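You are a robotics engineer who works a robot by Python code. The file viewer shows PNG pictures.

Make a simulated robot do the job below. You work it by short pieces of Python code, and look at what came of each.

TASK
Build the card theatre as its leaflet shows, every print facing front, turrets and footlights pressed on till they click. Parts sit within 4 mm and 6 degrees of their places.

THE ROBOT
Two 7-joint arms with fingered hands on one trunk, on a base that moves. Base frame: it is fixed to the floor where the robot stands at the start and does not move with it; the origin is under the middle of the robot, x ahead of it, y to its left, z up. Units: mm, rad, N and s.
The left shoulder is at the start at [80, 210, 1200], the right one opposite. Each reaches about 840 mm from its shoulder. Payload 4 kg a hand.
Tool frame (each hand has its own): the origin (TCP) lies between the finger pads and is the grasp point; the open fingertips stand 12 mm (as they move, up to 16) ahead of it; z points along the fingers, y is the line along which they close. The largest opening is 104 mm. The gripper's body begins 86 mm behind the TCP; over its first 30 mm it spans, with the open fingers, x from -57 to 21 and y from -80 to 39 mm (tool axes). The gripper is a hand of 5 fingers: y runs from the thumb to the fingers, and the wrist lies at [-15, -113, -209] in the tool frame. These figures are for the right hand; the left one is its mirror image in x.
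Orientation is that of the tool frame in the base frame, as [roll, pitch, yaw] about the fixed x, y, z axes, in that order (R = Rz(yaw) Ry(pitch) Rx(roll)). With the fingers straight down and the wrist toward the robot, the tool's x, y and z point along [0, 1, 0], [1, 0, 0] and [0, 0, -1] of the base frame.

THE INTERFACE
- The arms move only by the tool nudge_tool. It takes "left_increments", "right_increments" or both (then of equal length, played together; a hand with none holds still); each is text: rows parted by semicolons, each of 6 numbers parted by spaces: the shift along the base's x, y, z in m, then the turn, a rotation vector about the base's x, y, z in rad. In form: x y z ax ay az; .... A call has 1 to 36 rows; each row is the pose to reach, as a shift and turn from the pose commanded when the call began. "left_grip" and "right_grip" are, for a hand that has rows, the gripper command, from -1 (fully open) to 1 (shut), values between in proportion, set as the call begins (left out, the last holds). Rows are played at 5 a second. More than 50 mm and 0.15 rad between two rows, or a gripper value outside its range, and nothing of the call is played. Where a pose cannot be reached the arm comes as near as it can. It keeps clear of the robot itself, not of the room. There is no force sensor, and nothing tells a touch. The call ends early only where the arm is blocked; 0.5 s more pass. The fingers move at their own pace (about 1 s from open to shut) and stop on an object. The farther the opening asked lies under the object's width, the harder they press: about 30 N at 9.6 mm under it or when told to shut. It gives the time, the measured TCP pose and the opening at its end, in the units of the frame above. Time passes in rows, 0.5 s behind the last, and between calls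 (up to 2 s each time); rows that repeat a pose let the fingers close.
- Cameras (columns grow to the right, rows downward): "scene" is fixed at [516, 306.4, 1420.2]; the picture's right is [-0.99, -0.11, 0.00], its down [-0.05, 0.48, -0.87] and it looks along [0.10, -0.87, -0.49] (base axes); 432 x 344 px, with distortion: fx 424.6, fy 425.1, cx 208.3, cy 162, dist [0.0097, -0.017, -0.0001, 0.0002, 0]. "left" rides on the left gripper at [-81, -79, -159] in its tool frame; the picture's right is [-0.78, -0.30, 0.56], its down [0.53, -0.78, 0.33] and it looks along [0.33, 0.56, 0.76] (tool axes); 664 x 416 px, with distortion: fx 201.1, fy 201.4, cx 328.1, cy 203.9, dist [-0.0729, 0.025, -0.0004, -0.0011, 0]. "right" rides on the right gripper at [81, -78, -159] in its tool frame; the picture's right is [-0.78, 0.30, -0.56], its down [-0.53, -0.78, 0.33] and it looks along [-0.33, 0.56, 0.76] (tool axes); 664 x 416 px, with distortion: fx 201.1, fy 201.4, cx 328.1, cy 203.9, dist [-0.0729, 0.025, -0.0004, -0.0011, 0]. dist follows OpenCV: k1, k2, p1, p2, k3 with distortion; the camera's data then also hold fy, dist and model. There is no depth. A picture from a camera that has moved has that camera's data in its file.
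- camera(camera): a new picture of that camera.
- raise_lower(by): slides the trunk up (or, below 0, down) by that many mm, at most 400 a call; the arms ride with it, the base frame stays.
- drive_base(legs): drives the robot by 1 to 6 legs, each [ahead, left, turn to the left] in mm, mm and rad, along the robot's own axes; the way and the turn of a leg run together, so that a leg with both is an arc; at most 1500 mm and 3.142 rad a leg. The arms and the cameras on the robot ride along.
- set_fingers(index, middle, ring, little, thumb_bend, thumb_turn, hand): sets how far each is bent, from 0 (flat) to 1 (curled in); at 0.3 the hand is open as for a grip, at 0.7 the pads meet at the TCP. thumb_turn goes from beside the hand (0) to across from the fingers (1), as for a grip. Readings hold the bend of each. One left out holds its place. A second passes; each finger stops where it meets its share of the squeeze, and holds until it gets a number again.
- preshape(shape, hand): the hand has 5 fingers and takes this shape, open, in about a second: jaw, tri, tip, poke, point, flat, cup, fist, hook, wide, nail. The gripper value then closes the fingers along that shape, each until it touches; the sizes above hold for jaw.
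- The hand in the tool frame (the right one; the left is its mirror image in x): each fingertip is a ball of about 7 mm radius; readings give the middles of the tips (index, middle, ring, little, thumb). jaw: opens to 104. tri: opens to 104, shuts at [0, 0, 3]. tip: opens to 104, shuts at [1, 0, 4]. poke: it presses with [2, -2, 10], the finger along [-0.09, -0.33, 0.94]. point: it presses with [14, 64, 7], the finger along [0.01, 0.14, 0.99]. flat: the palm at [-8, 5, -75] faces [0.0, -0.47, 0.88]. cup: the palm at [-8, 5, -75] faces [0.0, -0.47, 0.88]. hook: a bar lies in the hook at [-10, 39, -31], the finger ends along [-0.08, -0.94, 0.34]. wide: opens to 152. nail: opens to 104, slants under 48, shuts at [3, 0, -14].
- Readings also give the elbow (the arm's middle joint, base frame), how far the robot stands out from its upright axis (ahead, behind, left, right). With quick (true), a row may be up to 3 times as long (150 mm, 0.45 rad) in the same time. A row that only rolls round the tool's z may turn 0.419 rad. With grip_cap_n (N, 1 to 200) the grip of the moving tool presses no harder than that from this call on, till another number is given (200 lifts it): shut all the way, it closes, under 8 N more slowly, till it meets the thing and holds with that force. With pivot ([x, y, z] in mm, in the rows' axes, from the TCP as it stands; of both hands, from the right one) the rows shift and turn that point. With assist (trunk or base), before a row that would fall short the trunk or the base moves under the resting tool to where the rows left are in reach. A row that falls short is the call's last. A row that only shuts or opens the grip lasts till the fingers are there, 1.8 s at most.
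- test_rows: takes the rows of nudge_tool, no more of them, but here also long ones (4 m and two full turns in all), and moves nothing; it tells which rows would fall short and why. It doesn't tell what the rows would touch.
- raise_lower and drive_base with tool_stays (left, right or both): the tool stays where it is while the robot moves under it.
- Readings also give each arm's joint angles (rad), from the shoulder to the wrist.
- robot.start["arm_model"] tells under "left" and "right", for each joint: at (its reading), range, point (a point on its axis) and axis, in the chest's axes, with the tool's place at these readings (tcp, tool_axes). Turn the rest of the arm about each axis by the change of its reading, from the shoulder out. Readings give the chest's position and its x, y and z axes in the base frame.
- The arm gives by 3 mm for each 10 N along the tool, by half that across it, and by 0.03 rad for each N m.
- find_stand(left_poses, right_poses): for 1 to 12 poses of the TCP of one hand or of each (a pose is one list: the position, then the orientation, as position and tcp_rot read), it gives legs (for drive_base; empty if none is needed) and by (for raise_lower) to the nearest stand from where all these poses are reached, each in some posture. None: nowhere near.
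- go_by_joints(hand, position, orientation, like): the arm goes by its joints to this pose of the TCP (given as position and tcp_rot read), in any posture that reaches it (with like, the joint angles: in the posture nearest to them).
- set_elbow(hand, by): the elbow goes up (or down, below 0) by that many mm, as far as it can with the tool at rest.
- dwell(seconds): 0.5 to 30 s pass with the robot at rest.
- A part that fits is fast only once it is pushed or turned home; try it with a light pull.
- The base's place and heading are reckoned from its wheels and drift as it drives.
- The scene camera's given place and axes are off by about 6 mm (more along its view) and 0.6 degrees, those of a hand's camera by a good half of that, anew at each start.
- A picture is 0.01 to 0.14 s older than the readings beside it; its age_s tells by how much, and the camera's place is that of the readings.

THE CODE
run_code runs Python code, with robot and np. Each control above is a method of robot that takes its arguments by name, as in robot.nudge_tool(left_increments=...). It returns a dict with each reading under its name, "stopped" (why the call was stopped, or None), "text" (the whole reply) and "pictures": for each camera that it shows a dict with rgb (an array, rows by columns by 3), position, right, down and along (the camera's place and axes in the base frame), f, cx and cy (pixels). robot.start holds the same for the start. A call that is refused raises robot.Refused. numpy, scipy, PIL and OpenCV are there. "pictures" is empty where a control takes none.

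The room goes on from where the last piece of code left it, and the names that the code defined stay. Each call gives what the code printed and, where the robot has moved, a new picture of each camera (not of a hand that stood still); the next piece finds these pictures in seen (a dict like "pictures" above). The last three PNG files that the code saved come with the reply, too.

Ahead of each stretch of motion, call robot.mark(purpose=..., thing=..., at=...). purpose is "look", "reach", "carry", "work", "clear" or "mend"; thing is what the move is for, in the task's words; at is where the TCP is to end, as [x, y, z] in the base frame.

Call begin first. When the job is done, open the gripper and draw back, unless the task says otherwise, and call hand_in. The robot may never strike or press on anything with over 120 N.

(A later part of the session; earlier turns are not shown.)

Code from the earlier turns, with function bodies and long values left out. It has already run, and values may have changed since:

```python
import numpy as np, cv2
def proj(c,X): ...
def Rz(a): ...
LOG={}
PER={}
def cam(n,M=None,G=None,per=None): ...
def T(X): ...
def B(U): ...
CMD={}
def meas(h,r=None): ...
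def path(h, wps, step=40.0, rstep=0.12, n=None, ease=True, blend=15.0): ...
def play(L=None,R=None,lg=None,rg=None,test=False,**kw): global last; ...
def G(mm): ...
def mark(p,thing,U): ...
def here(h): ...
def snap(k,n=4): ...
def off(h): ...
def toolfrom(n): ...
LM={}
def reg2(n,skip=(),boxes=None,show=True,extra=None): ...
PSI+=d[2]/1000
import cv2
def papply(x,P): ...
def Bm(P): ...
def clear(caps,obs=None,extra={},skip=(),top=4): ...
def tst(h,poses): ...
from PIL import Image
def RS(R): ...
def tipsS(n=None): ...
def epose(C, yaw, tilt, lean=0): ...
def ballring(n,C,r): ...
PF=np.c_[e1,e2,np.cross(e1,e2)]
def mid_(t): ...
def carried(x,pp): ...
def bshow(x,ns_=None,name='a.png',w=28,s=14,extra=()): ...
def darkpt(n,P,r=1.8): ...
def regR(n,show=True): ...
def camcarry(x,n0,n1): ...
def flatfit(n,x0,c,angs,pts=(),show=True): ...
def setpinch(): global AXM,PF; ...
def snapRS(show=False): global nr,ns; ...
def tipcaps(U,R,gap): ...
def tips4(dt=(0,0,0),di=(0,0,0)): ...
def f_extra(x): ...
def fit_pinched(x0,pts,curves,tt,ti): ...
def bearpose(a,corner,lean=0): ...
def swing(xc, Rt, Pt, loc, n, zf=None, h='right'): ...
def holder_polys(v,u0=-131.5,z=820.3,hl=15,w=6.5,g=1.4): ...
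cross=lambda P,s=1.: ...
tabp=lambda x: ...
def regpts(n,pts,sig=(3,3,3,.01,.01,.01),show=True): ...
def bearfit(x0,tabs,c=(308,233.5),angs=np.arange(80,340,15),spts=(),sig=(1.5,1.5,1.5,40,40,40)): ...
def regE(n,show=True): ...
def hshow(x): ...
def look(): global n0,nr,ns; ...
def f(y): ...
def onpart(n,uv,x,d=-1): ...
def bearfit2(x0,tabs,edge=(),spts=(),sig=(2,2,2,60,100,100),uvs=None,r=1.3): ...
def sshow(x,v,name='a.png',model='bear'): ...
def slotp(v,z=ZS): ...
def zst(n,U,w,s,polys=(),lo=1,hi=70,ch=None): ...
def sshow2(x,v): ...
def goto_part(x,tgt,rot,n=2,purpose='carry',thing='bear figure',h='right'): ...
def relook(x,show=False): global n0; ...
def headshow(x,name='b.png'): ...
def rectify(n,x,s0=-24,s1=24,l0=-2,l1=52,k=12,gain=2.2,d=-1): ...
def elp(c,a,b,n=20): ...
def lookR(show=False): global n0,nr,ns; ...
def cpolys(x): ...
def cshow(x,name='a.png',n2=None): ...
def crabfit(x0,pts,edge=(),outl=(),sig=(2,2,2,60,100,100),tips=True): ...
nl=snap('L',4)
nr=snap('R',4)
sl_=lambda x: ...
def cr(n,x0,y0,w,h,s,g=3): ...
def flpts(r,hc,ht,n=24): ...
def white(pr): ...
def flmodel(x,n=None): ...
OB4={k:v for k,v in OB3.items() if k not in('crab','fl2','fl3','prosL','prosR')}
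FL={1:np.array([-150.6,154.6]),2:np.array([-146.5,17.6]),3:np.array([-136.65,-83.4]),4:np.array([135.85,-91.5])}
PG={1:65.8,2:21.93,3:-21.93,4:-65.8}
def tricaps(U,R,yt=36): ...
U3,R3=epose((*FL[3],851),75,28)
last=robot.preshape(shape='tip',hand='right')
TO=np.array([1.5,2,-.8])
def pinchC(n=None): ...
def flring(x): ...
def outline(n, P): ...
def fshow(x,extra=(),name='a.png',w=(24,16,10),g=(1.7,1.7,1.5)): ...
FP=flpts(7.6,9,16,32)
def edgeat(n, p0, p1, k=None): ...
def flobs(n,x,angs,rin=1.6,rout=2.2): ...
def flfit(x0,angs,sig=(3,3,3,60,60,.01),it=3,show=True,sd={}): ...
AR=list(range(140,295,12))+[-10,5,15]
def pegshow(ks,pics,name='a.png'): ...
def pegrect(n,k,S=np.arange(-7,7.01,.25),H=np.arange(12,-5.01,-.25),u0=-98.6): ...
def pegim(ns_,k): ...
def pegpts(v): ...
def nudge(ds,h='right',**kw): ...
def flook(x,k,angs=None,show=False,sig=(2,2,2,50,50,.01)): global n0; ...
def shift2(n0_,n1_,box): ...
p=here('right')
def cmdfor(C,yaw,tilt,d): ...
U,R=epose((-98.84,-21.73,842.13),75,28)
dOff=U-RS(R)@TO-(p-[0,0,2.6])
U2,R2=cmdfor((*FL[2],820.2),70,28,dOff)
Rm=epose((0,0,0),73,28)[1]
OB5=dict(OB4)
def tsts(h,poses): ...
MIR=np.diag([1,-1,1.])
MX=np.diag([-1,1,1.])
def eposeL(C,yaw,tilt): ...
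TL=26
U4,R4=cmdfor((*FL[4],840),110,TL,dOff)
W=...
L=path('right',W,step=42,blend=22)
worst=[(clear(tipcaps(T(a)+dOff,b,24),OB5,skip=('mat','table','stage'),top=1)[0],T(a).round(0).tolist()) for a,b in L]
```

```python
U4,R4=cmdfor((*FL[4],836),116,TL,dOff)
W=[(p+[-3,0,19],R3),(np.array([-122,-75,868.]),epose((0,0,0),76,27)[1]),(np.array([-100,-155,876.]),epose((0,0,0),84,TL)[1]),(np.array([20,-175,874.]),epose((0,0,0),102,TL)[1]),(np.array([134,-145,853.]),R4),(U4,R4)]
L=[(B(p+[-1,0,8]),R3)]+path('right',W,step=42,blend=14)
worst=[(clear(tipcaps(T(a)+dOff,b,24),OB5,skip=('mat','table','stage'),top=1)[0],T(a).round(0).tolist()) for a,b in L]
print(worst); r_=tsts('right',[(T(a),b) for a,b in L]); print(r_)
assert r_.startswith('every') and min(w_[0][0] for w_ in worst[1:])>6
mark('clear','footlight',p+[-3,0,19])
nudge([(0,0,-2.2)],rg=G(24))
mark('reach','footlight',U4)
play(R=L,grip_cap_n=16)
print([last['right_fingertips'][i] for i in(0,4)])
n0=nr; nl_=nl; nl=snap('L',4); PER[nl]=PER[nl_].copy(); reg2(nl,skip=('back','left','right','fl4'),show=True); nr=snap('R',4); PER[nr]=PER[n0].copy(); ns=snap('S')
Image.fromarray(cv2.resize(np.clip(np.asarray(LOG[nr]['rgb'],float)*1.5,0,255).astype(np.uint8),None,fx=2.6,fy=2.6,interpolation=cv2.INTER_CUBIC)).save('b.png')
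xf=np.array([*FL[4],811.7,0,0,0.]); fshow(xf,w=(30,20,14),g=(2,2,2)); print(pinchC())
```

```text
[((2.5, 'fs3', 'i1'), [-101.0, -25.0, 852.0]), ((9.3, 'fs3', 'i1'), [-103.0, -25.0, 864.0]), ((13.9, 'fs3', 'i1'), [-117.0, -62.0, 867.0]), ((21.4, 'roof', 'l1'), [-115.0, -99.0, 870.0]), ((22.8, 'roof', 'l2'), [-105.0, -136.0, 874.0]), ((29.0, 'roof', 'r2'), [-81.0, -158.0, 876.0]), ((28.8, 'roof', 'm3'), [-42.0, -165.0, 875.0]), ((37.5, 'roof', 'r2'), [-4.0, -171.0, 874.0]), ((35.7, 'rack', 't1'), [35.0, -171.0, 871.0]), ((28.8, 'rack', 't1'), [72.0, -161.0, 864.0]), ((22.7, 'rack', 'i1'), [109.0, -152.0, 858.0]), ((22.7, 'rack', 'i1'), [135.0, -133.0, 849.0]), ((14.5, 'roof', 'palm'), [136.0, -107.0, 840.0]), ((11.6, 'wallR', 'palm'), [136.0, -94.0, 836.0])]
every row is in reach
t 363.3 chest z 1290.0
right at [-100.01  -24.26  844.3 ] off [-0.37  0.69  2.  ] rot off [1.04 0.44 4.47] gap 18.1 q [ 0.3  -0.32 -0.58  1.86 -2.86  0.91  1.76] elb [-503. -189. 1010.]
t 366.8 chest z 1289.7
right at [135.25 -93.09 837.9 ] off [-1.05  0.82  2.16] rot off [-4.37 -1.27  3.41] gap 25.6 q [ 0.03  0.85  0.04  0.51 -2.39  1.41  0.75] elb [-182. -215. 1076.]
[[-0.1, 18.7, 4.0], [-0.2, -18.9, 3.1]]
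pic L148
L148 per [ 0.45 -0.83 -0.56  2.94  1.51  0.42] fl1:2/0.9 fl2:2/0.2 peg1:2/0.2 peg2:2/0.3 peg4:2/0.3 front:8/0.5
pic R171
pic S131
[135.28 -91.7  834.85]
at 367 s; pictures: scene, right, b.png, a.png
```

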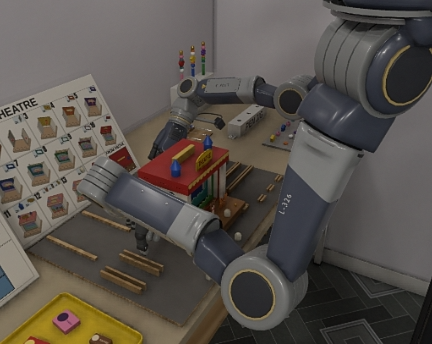

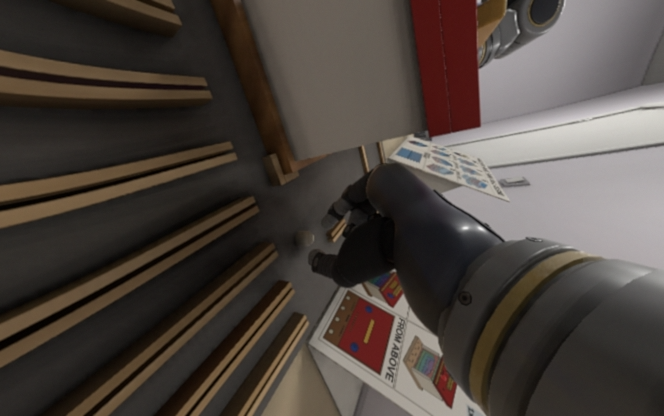

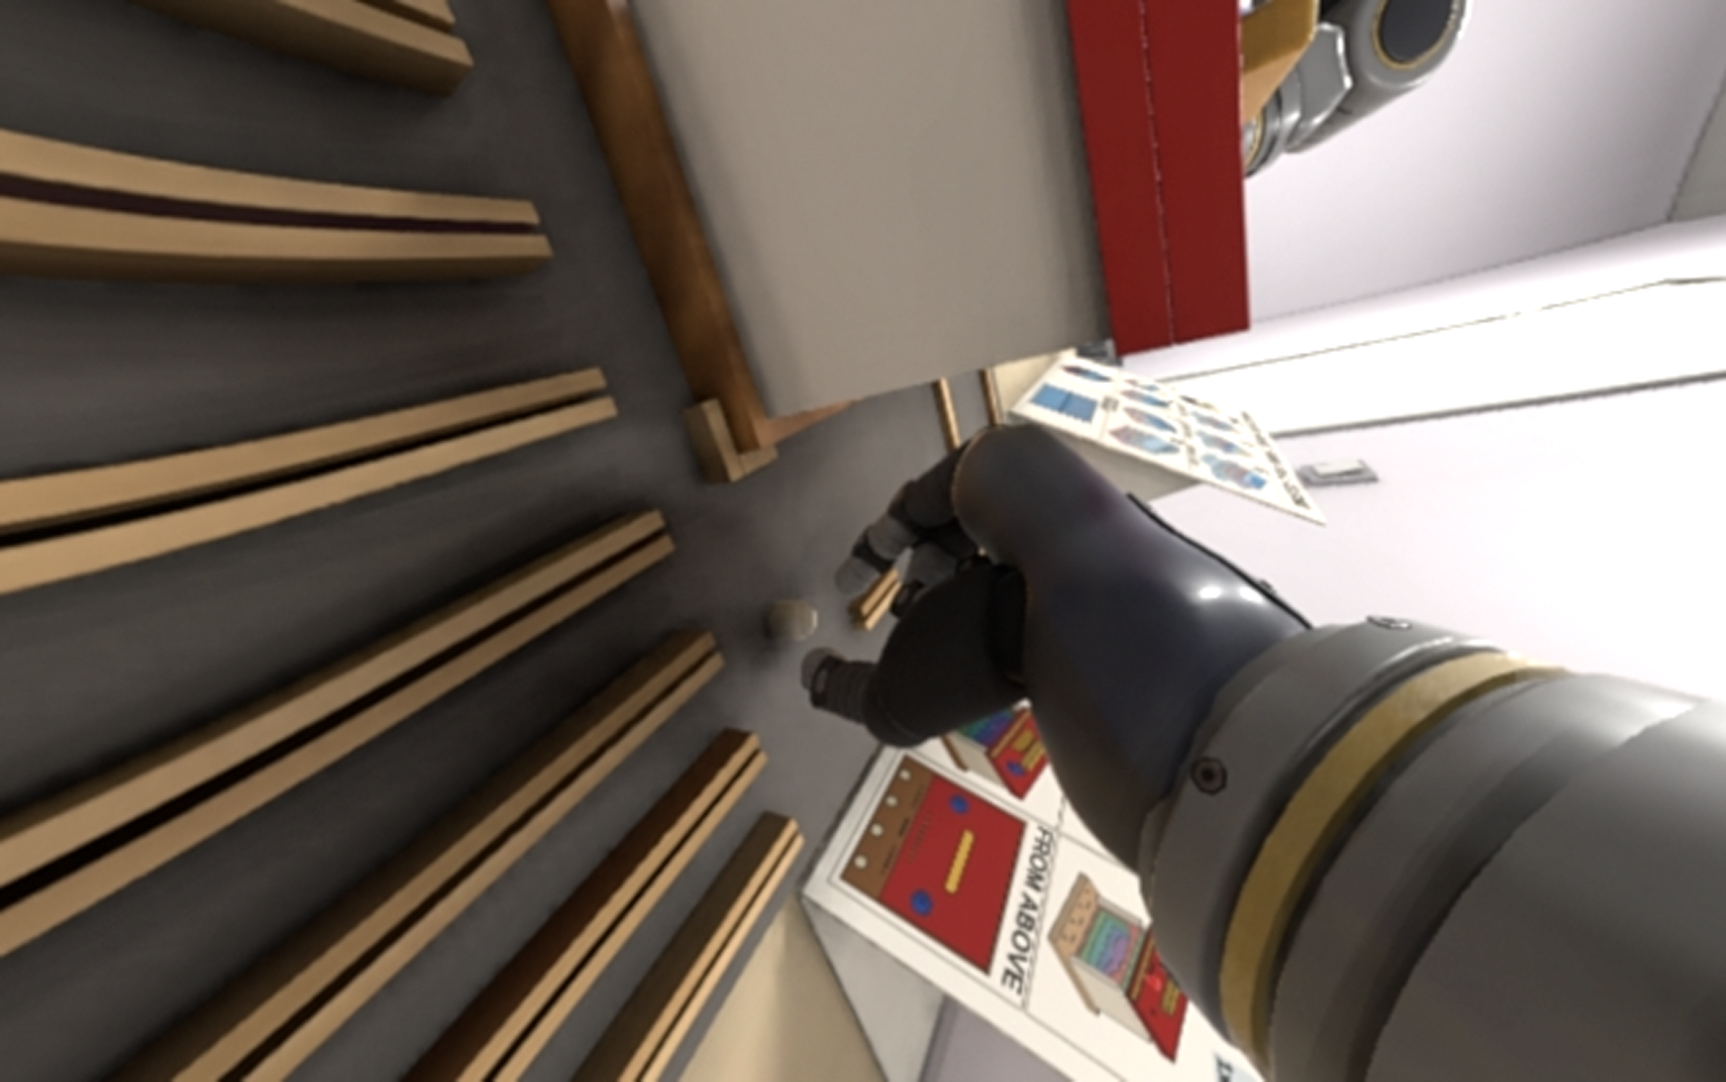

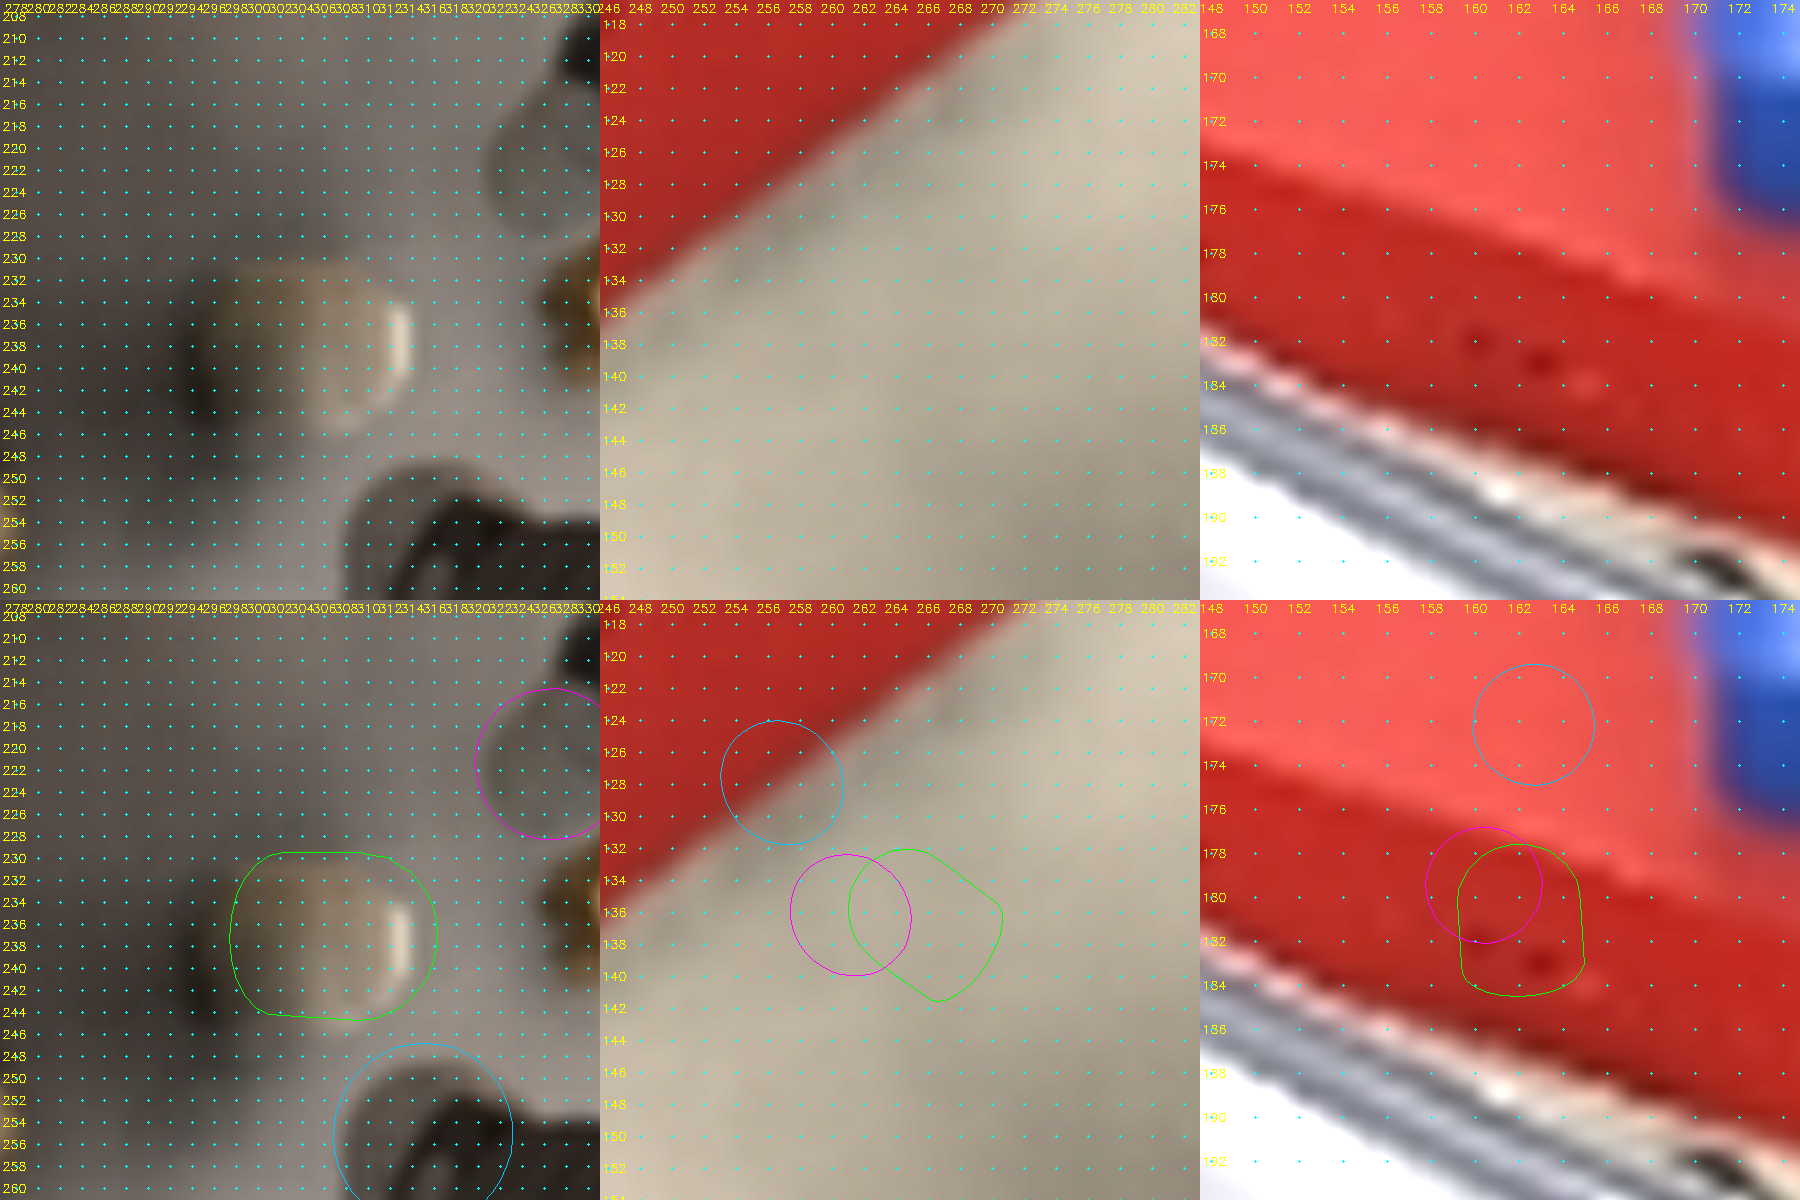

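```python
import inspect
print(nl,nr,ns, list(LOG.keys())[-12:])
print(last['text'][:3000])
print(here('right'),off('right'),pinchC(), CMD['right'])
Image.fromarray(np.vstack([np.hstack([cr('R171',280,195,80,70,10,3),cr('R168',280,195,80,70,10,3)])])).save('a.png')
Image.fromarray(np.hstack([cr('R171',0,0,664,416,1.4,2),cr('L148',0,0,664,416,1.4,2)])).save('b.png')
Image.fromarray(cr(ns,0,0,432,344,3,1.3)).save('c.png')
```

```text
L148 R171 S131 ['L145', 'R168', 'S128', 'L146', 'R169', 'S129', 'L147', 'R170', 'S130', 'L148', 'R171', 'S131']
clock: 366.8
left_position: [703.0, -374.0, 852.4]
left_tcp_rot: [-3.14, 0.003, -0.159]
left_finger_gap: 31.7
left_shape: tri
left_bend: [0.59, 0.59, 0.95, 0.96, 0.57, 1.0]
left_fingertips: [[-8.2, 22.3, 4.4], [7.6, 22.6, 4.3], [24.7, -7.1, -55.3], [35.9, -8.3, -62.3], [-0.7, -23.0, 3.2]]
left_joint angles: [0.878, 0.466, -0.988, 1.398, 0.993, -1.433, -1.23]
left_elbow: [475.7, -109.2, 1017.2]
right_position: [733.3, -673.8, 837.9]
right_tcp_rot: [3.134, 0.453, -3.105]
right_finger_gap: 25.6
right_shape: tip
right_bend: [0.61, 0.93, 0.95, 0.96, 0.6, 1.0]
right_fingertips: [[-0.1, 18.7, 4.0], [-8.7, -3.5, -48.1], [-25.6, -7.2, -55.6], [-35.9, -7.6, -62.0], [-0.2, -18.9, 3.1]]
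right_joint angles: [0.026, 0.85, 0.045, 0.51, -2.389, 1.41, 0.754]
right_elbow: [394.1, -655.4, 1076.4]
right joints allow a turn about the tool's z of: [1.745, -3.84]
trunk travel left (down, up): [-665.0, 175.0]
robot x, y, heading: [213.4, -337.9, -0.421]
stands out: [638.0, 270.0, 378.0, 285.0]
chest position: [218.8, -340.7, 1289.7]
chest axes: [[0.9124, -0.4093, -0.003], [0.4093, 0.9124, -0.0002], [0.0028, -0.001, 1.0]]
[136.3  -93.91 835.74] [-1.05  0.82  2.16] [135.28 -91.7  834.85] (array([ 733.92, -674.98,  835.74]), array([[-0.9 , -0.04,  0.44],
       [-0.03,  1.  ,  0.03],
       [-0.44,  0.01, -0.9 ]]))
at 367 s; pictures: a.png, b.png, c.png
```

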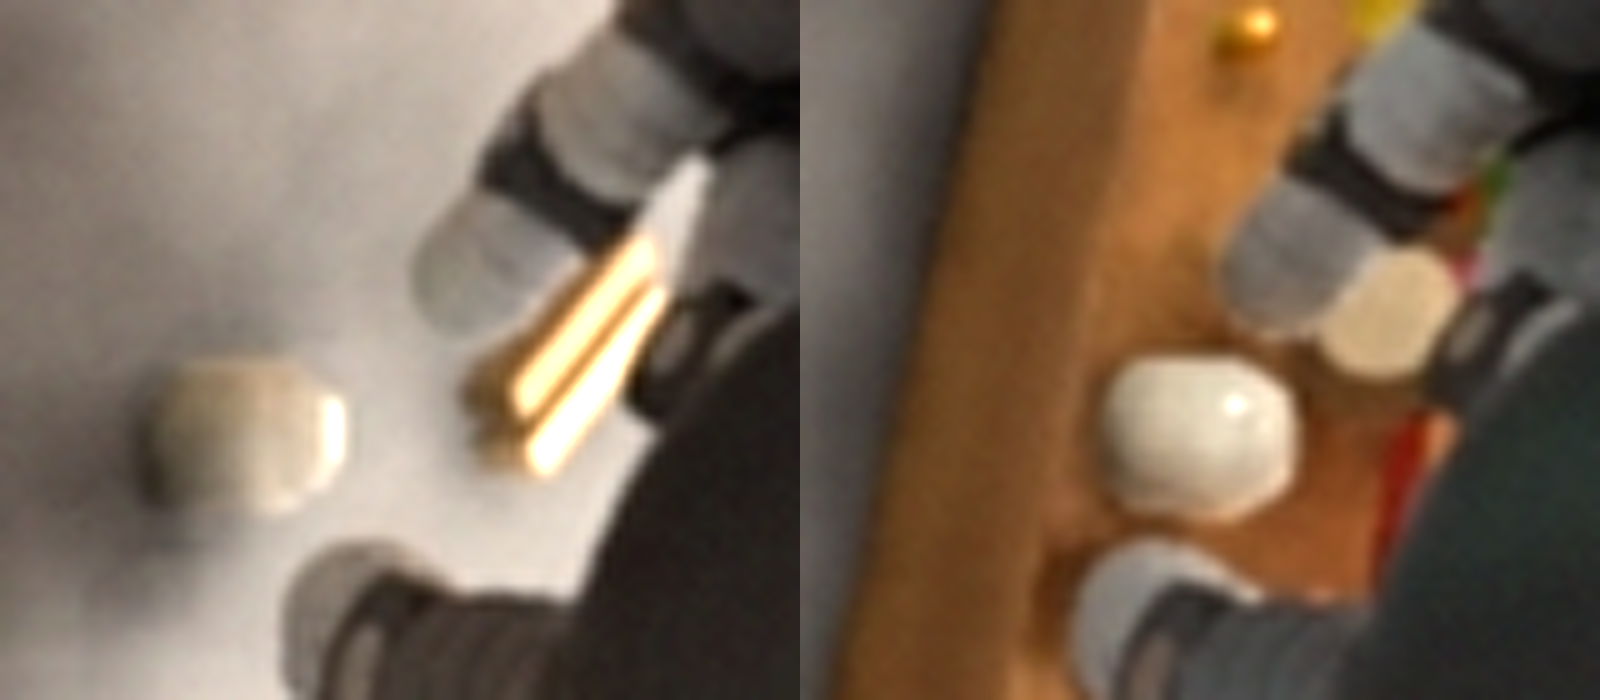

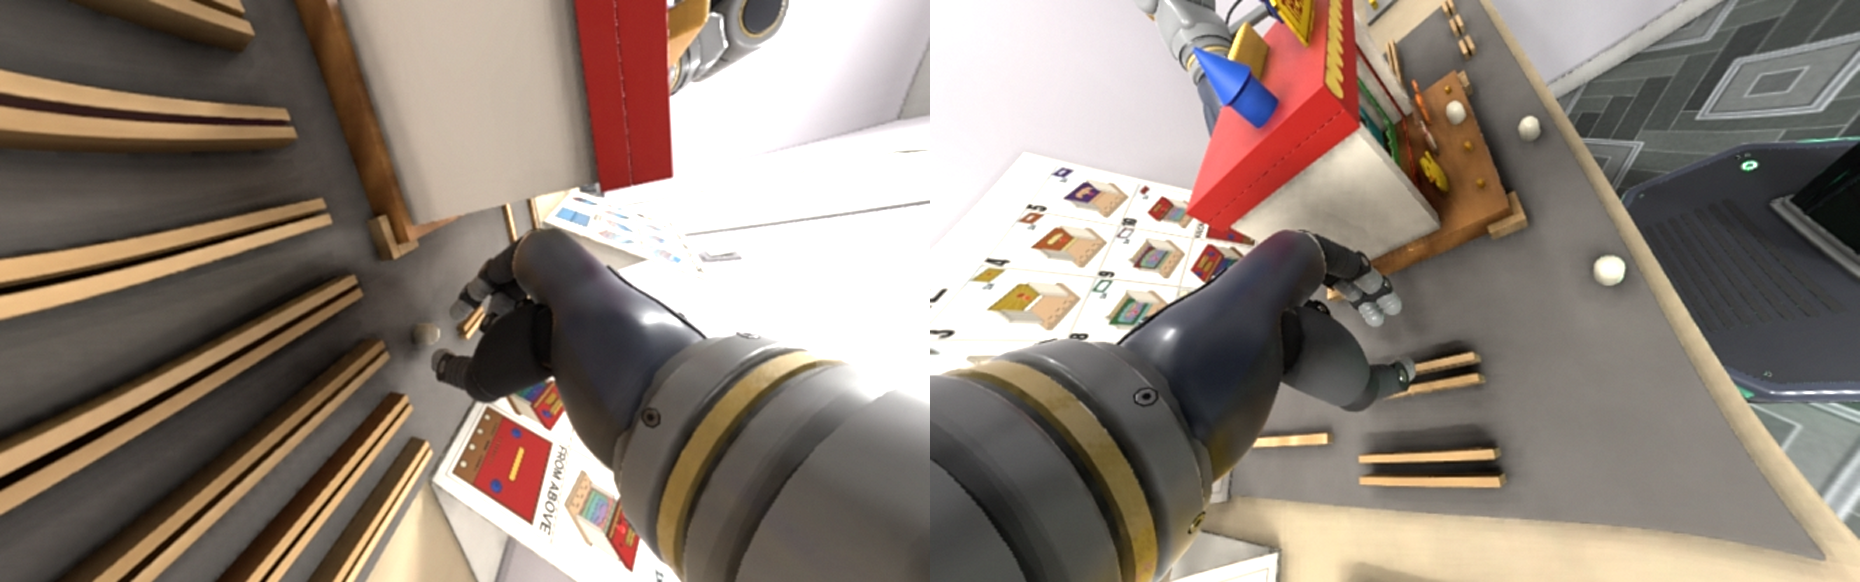

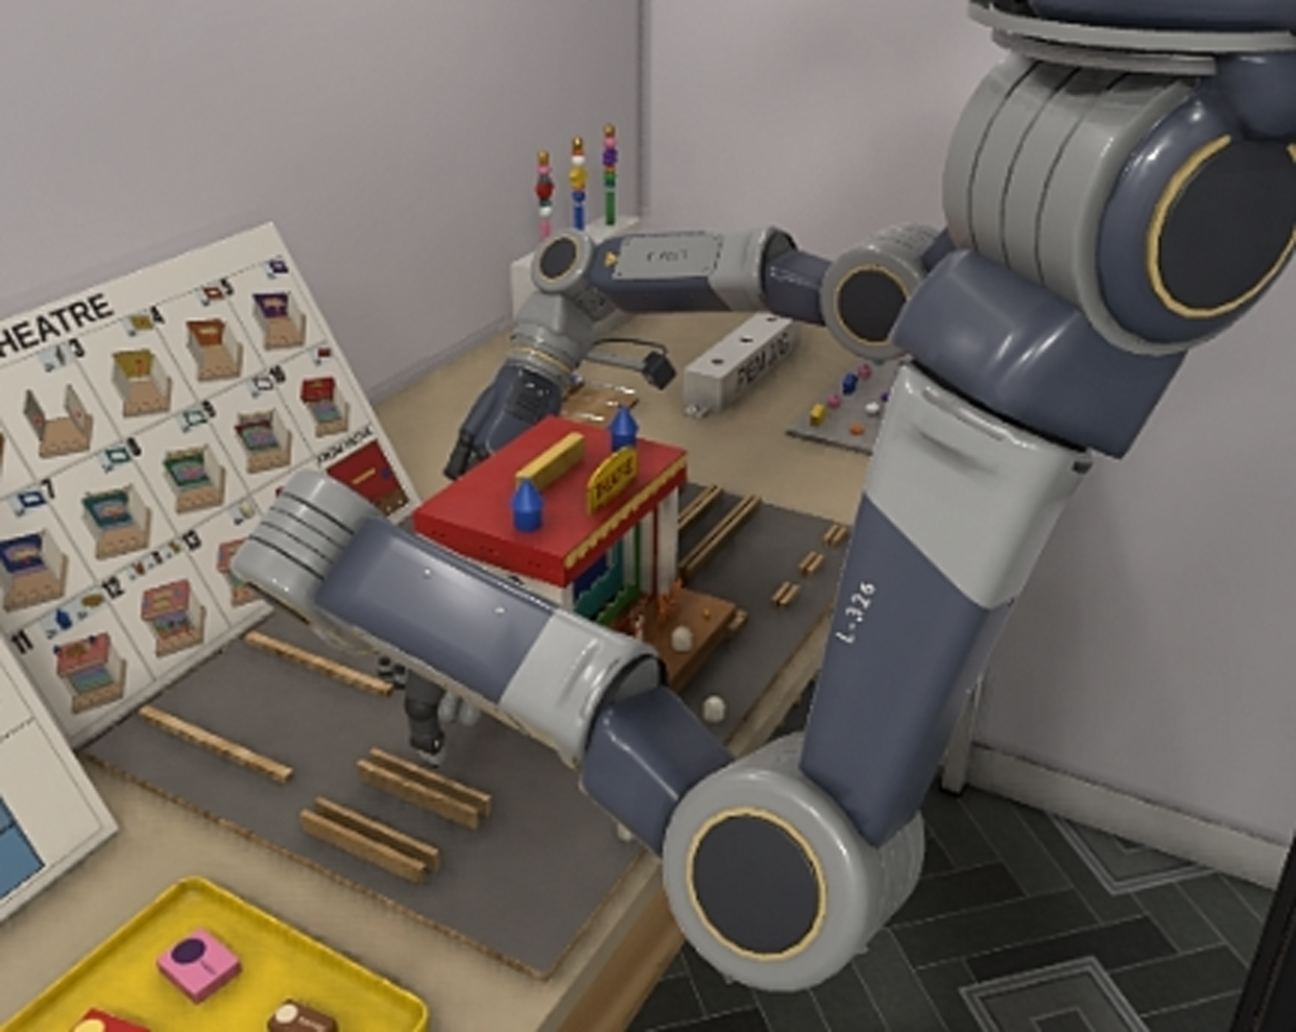

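```python
c=cam('R171')
P0=np.array([135.85,-91.5,811.6])
def box(n,P):
    q=proj(cam(n),Bm(papply(np.r_[P,0,0,0],FP))); return np.r_[q.min(0),q.max(0)][[0,2,1,3]]
print(box('R171',P0).round(1))
for d in np.eye(3): print(d,(box('R171',P0+d)-box('R171',P0)).round(2))
for dz in(14,15,16,17,18): print(dz,box('R171',P0+[0,0,dz]).round(1))
x=flfit(np.r_[P0,0,0,0],{'R171':np.arange(0,360,20)},sig=(2,2,2,.01,.01,.01))
Image.fromarray(np.hstack([zst('R171',P0+[0,0,7],18,24,[outline('R171',flring(x))],lo=1,hi=80),zst('R171',P0+[0,0,7],18,24,[],lo=1,hi=80)])).save('a.png')
print(AR)
```

```text
[297.2 316.1 229.4 244.7]
[1. 0. 0.] [0.33 0.29 0.83 0.83]
[0. 1. 0.] [ 0.57  0.5  -0.5  -0.57]
[0. 0. 1.] [0.76 0.8  0.   0.04]
14 [308.3 327.8 229.5 245.3]
15 [309.1 328.7 229.5 245.4]
16 [309.9 329.6 229.5 245.4]
17 [310.8 330.5 229.5 245.4]
18 [311.6 331.3 229.5 245.5]
fl [136.7 -92.1 809.3   0.    0.    0. ] sd [0.7 1.1 1.  0.  0. ] {'R171': [-0.5, -0.2, 0.1, 0.1, 0.5, -0.1, 0.1, -0.2, -0.2, 0.1, -0.7, 0.1, 0.2, 0.1, 0.0, 0.0, -0.7, 0.0]}
[140, 152, 164, 176, 188, 200, 212, 224, 236, 248, 260, 272, 284, -10, 5, 15]
at 367 s; pictures: a.png
```

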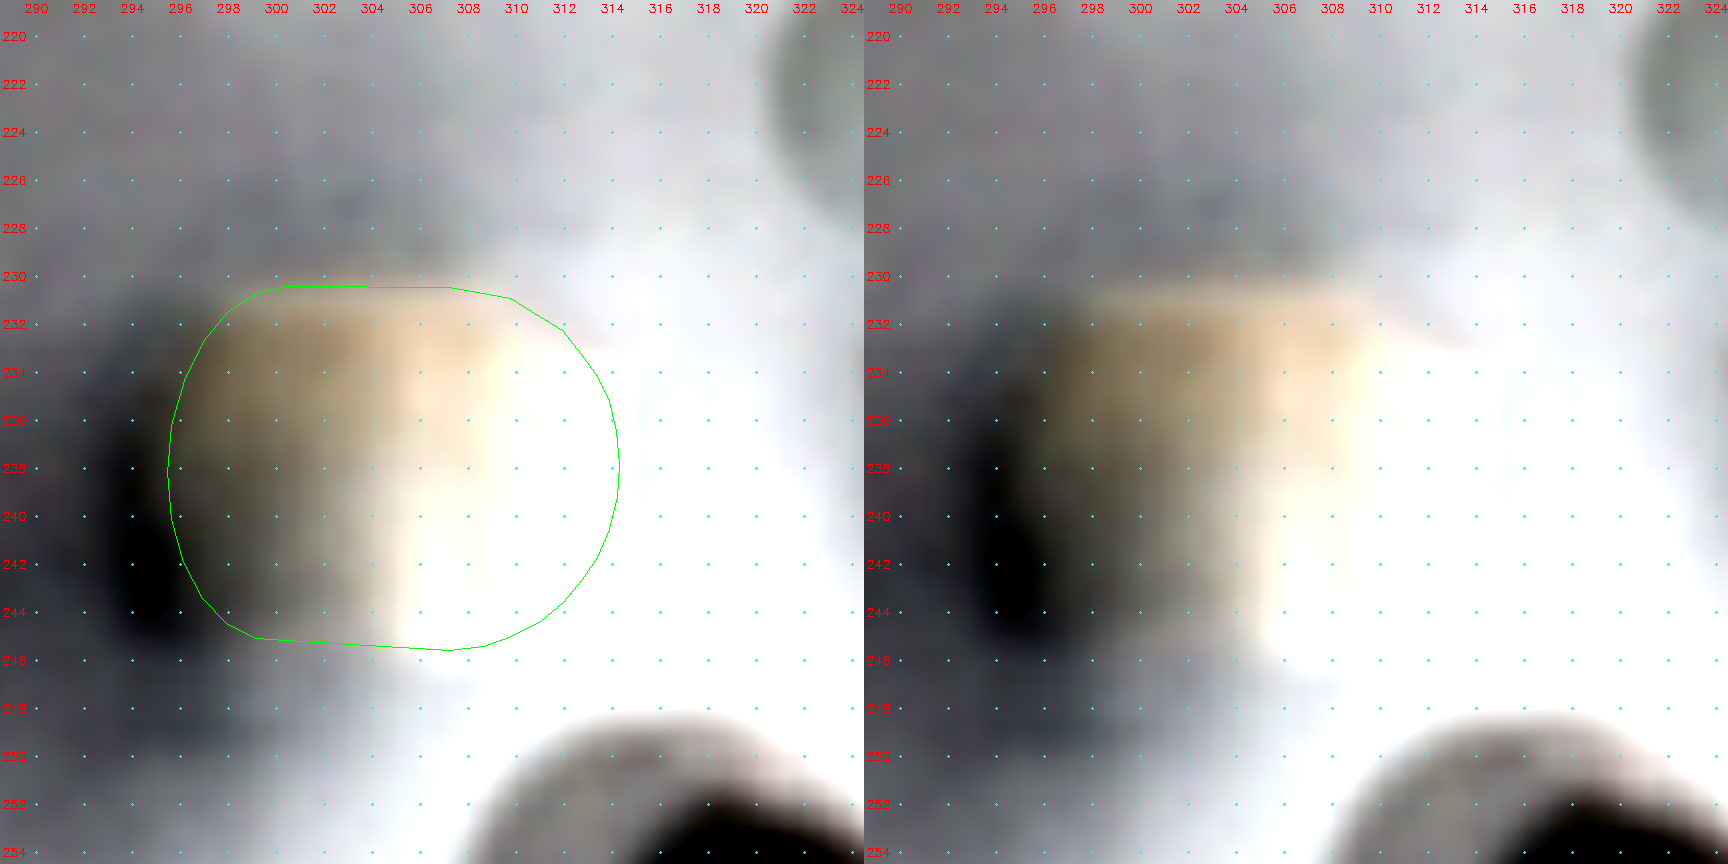

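```python
mark('reach','footlight',here('right')+[0.8,-0.6,-17.2])
nudge([(0.8,-0.6,-8),(0.8,-0.6,-14),(0.8,-0.6,-17.2)])
print(off('right').round(2),last['right_fingertips'][0],last['right_fingertips'][4])
p_=PER[nr].copy(); nr=snap('R',4); PER[nr]=p_
x=flfit(x,{nr:np.arange(0,360,20)},sig=(2,2,2,.01,.01,.01)); print(pinchC().round(1))
Image.fromarray(np.hstack([cr(nr,290,200,70,70,12,3),cr('R168',290,200,70,70,12,3)])).save('a.png')
```

```text
t 367.8 chest z 1290.8
right at [135.19 -92.24 821.5 ] off [-1.9   2.27  2.96] rot off [-1.95 -0.08  0.72] gap 25.7 q [ 0.03  0.87  0.04  0.41 -2.38  1.36  0.7 ] elb [-178. -215. 1083.]
[-1.9   2.27  2.96] [-0.1, 18.7, 4.0] [-0.2, -18.9, 3.1]
pic R172
fl [134.9 -91.3 809.7   0.    0.    0. ] sd [0.7 1.1 0.9 0.  0. ] {'R172': [-0.2, -0.3, 0.1, 2.3, 0.1, -0.1, -0.2, 0.9, -0.2, -0.4, 0.1, 0.2, 0.0, 0.1, 0.1, -0.8, 0.1, 0.2]}
[135.2 -90.8 818.5]
at 368 s; pictures: scene, right, a.png
```

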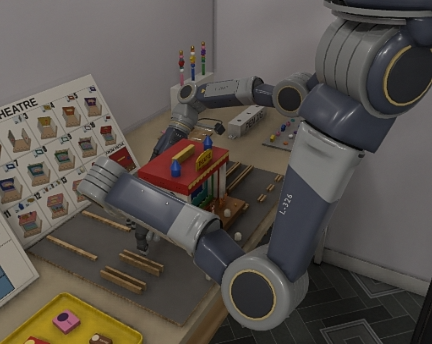

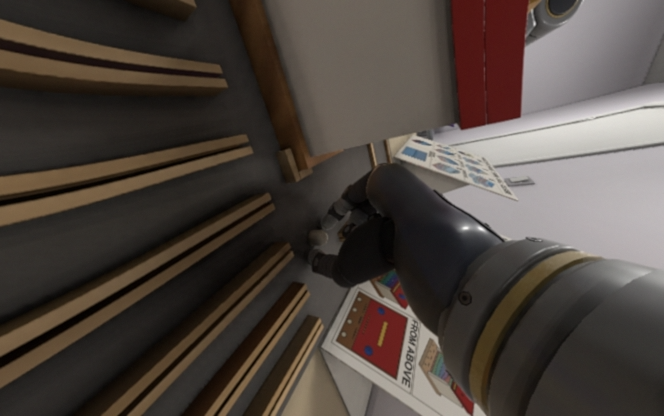

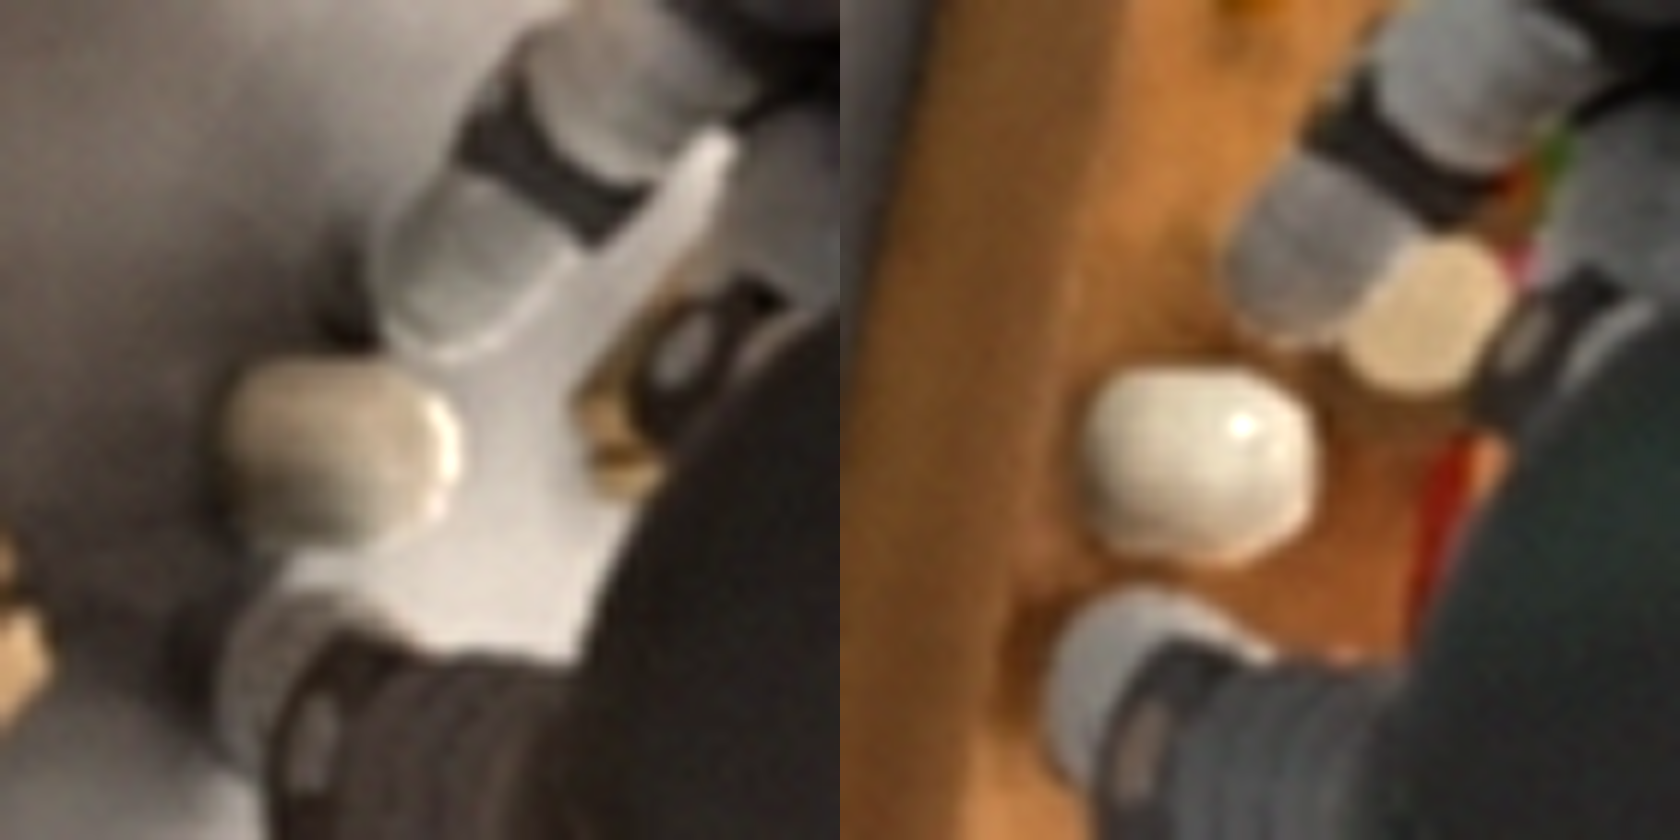

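```python
def relp(n,P):
    pT,RT=toolfrom(n); Rs=RS(RT); al=Rs@PF[:,1]; al[2]=0; al/=np.linalg.norm(al); ac=np.cross(al,[0,0,1]); d=np.array(P[:3])-pinchC(n)
    return np.array([d@ac,d@al,-d[2]]).round(1),ac.round(2),al.round(2)
for n_ in['R168','R169']:
    x3=flfit([-98.4,-21.8,833.5,0,0,0],{n_:AR},sig=(.7,.7,.5,.01,.01,.01)); print(n_,pinchC(n_).round(1),relp(n_,x3),box(n_,x3[:3]).round(1),LOG[n_]['state']['right_fingertips'][0], T(meas('right',LOG[n_]['state'])[0]).round(1))
for zz in(809,810,811,811.6):
    xx=flfit([135.2,-91,zz,0,0,0],{nr:[0,20,40,100,120,140,160,180,200,220,240,260,280,300,340]},sig=(4,4,.01,.01,.01,.01),show=False); print(zz,xx[:3].round(1),relp(nr,xx)[0],box(nr,xx[:3]).round(1))
tp=tipsS(); pT,RT=toolfrom(nr); d=RS(RT)@TO; print((tp[[0,4]]+d).round(1))
Image.fromarray(np.hstack([zst(nr,(135.2,-91,818),22,20,[outline(nr,flring(x)),ballring(nr,tp[0]+d,7),ballring(nr,tp[4]+d,7.5)],lo=1,hi=85),zst(nr,(135.2,-91,818),22,20,[],lo=1,hi=70)])).save('a.png')
```

```text
fl [-98.6 -21.5 833.2  -0.    0.    0. ] sd [0.6 0.2 0.4 0.  0. ] {'R168': [0.3, -0.0, -0.9, -0.7, -0.2, 0.2, 0.2, 0.0, -0.1, -0.0, 0.0, 0.1, 0.0, -0.2, -0.3, -0.1]}
R168 [-98.8 -21.7 842.1] (array([0.1, 0.3, 9. ]), array([ 0.97, -0.26,  0.  ]), array([0.26, 0.97, 0.  ])) [310.2 329.4 230.3 246.1] [-0.3, 20.3, 4.5] [-100.8  -22.8  843.8]
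fl [-98.7 -21.7 833.2   0.    0.   -0. ] sd [0.5 0.2 0.4 0.  0. ] {'R169': [0.6, -0.1, -0.0, -0.4, -0.1, -0.0, 0.0, 0.1, 0.0, 0.2, 0.1, -0.0, -0.2, -0.2, -0.2, -0.0]}
R169 [-98.5 -21.7 842.2] (array([-0.1, -0. ,  9. ]), array([ 0.97, -0.26,  0.  ]), array([0.26, 0.97, 0.  ])) [309.9 329.2 230.5 246.4] [1.6, 12.8, 3.9] [-100.6  -22.9  843.7]
809 [135.3 -90.4 809. ] [0.3 0.4 9.5] [308.5 328.  229.6 245.3]
810 [134.5 -91.7 810. ] [-1.  -0.4  8.5] [308.4 328.  229.5 245.4]
811 [133.8 -92.8 811. ] [-2.2 -1.2  7.5] [308.3 328.1 229.5 245.6]
811.6 [133.3 -93.6 811.6] [-2.9 -1.6  6.9] [308.3 328.2 229.5 245.6]
[[ 127.9  -73.3  818.3]
 [ 144.2 -107.1  818.8]]
at 368 s; pictures: a.png
```

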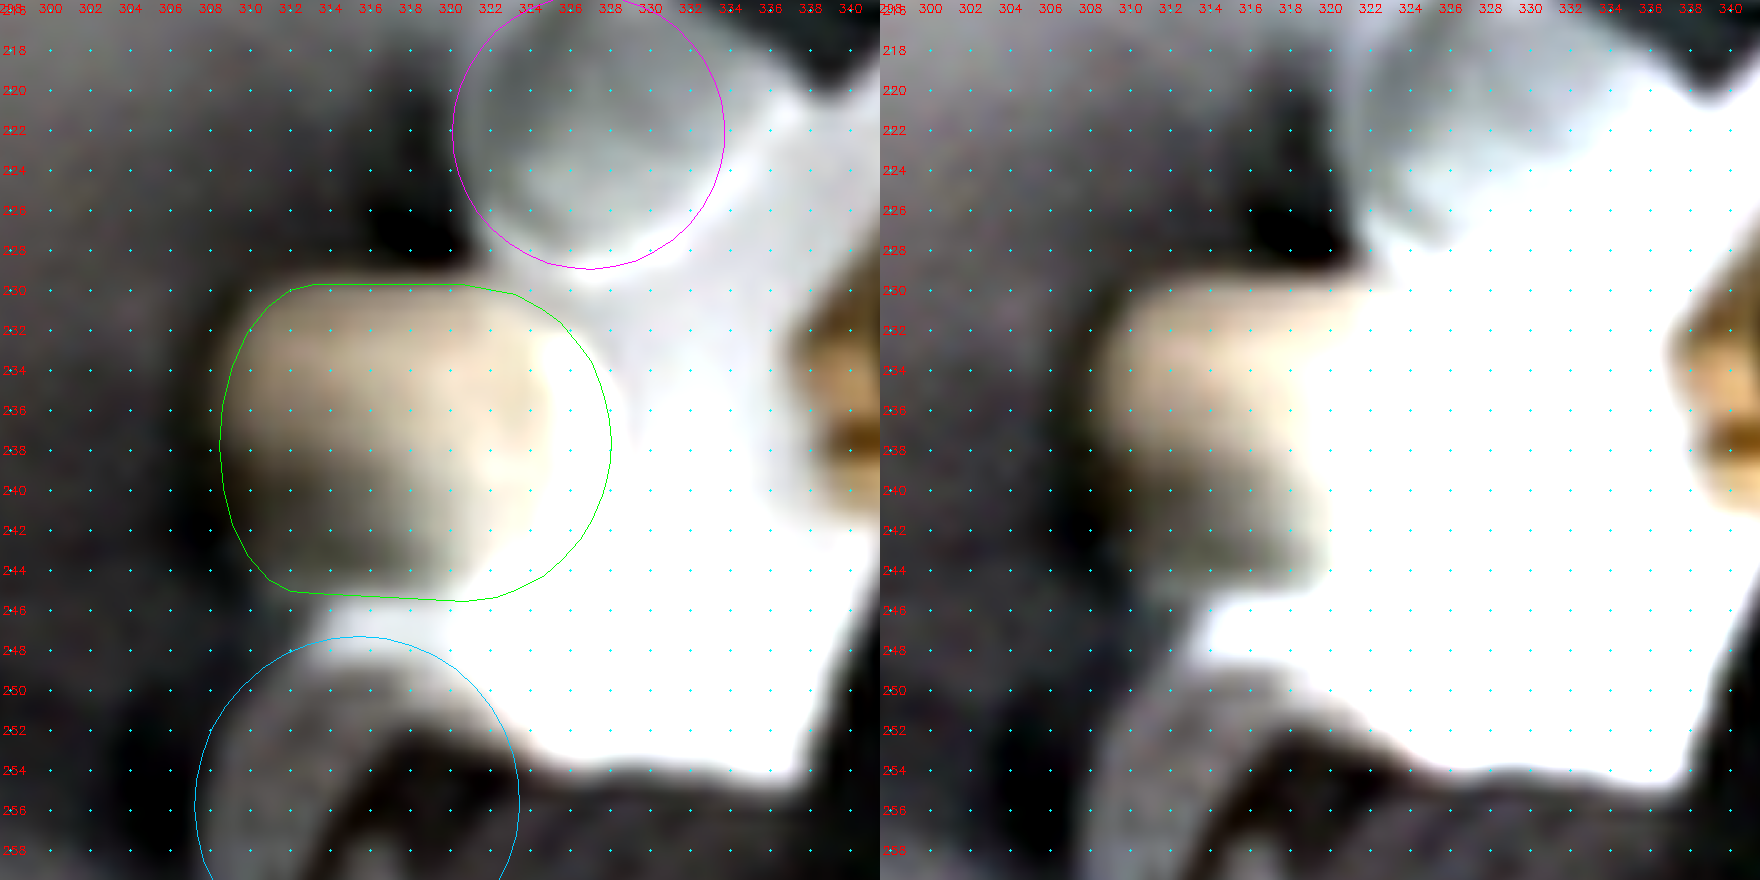

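```python
for n_ in['R160','R163','R165','R168','R169','R171','R172']:
    pT,RT=toolfrom(n_); c_=cam(n_); print(n_,proj(c_,B(pinchC(n_))).round(2),(RT.T@(c_['position']-pT)).round(1),(RT.T@c_['along']).round(4),(RT.T@[0,0,1]).round(3), LOG[n_]['state']['right_fingertips'][0])
```

```text
R160 [320.83 238.39] [  80.3  -77.9 -160.5] [-0.34  0.55  0.76] [-0.47  0.01 -0.88] [-0.1, 55.1, 3.4]
R163 [320.66 239.  ] [  80.5  -77.8 -161.5] [-0.34  0.55  0.76] [-0.47  0.02 -0.88] [1.7, 10.6, 3.6]
R165 [320.67 238.42] [  80.8  -78.7 -162.1] [-0.34  0.55  0.76] [-0.47  0.02 -0.88] [1.8, 5.2, 2.2]
R168 [321.98 238.43] [  82.2  -79.1 -161.7] [-0.34  0.55  0.76] [-0.47  0.01 -0.88] [-0.3, 20.3, 4.5]
R169 [321.98 238.53] [  82.2  -79.  -161.6] [-0.34  0.55  0.76] [-0.47  0.01 -0.88] [1.6, 12.8, 3.9]
R171 [320.4  236.97] [  79.4  -78.  -160.4] [-0.34  0.55  0.76] [-0.44  0.01 -0.9 ] [-0.1, 18.7, 4.0]
R172 [320.78 237.59] [  80.1  -78.6 -160.8] [-0.34  0.55  0.76] [-0.44  0.01 -0.9 ] [-0.1, 18.7, 4.0]
at 368 s; pictures: none, as the robot has not moved
```

```python
mark('reach','footlight',here('right')+[-1,-.9,-2.4])
nudge([(-1.0,-0.9,-2.4)])
p_=PER[nr].copy(); nr=snap('R',4); PER[nr]=p_
x=flfit(x,{nr:[0,20,40,100,120,140,160,180,200,220,240,260,280,300,340]},sig=(2,2,2,.01,.01,.01)); print(box(nr,x[:3]).round(1), T(cam(nr)['position'])-T(cam('R172')['position']))
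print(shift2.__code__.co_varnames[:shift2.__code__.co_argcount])
Image.fromarray(np.hstack([cr(nr,290,200,70,70,12,3),cr('R172',290,200,70,70,12,3)])).save('a.png')
```

```text
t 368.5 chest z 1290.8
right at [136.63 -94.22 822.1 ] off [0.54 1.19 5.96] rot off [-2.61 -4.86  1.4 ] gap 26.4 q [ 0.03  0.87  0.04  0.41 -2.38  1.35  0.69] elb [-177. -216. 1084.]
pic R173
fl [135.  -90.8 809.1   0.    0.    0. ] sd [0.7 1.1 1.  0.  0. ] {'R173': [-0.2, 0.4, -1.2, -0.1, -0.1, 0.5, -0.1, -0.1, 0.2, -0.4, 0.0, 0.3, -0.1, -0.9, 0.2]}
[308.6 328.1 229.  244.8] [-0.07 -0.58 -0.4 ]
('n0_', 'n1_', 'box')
at 368 s; pictures: scene, a.png
```

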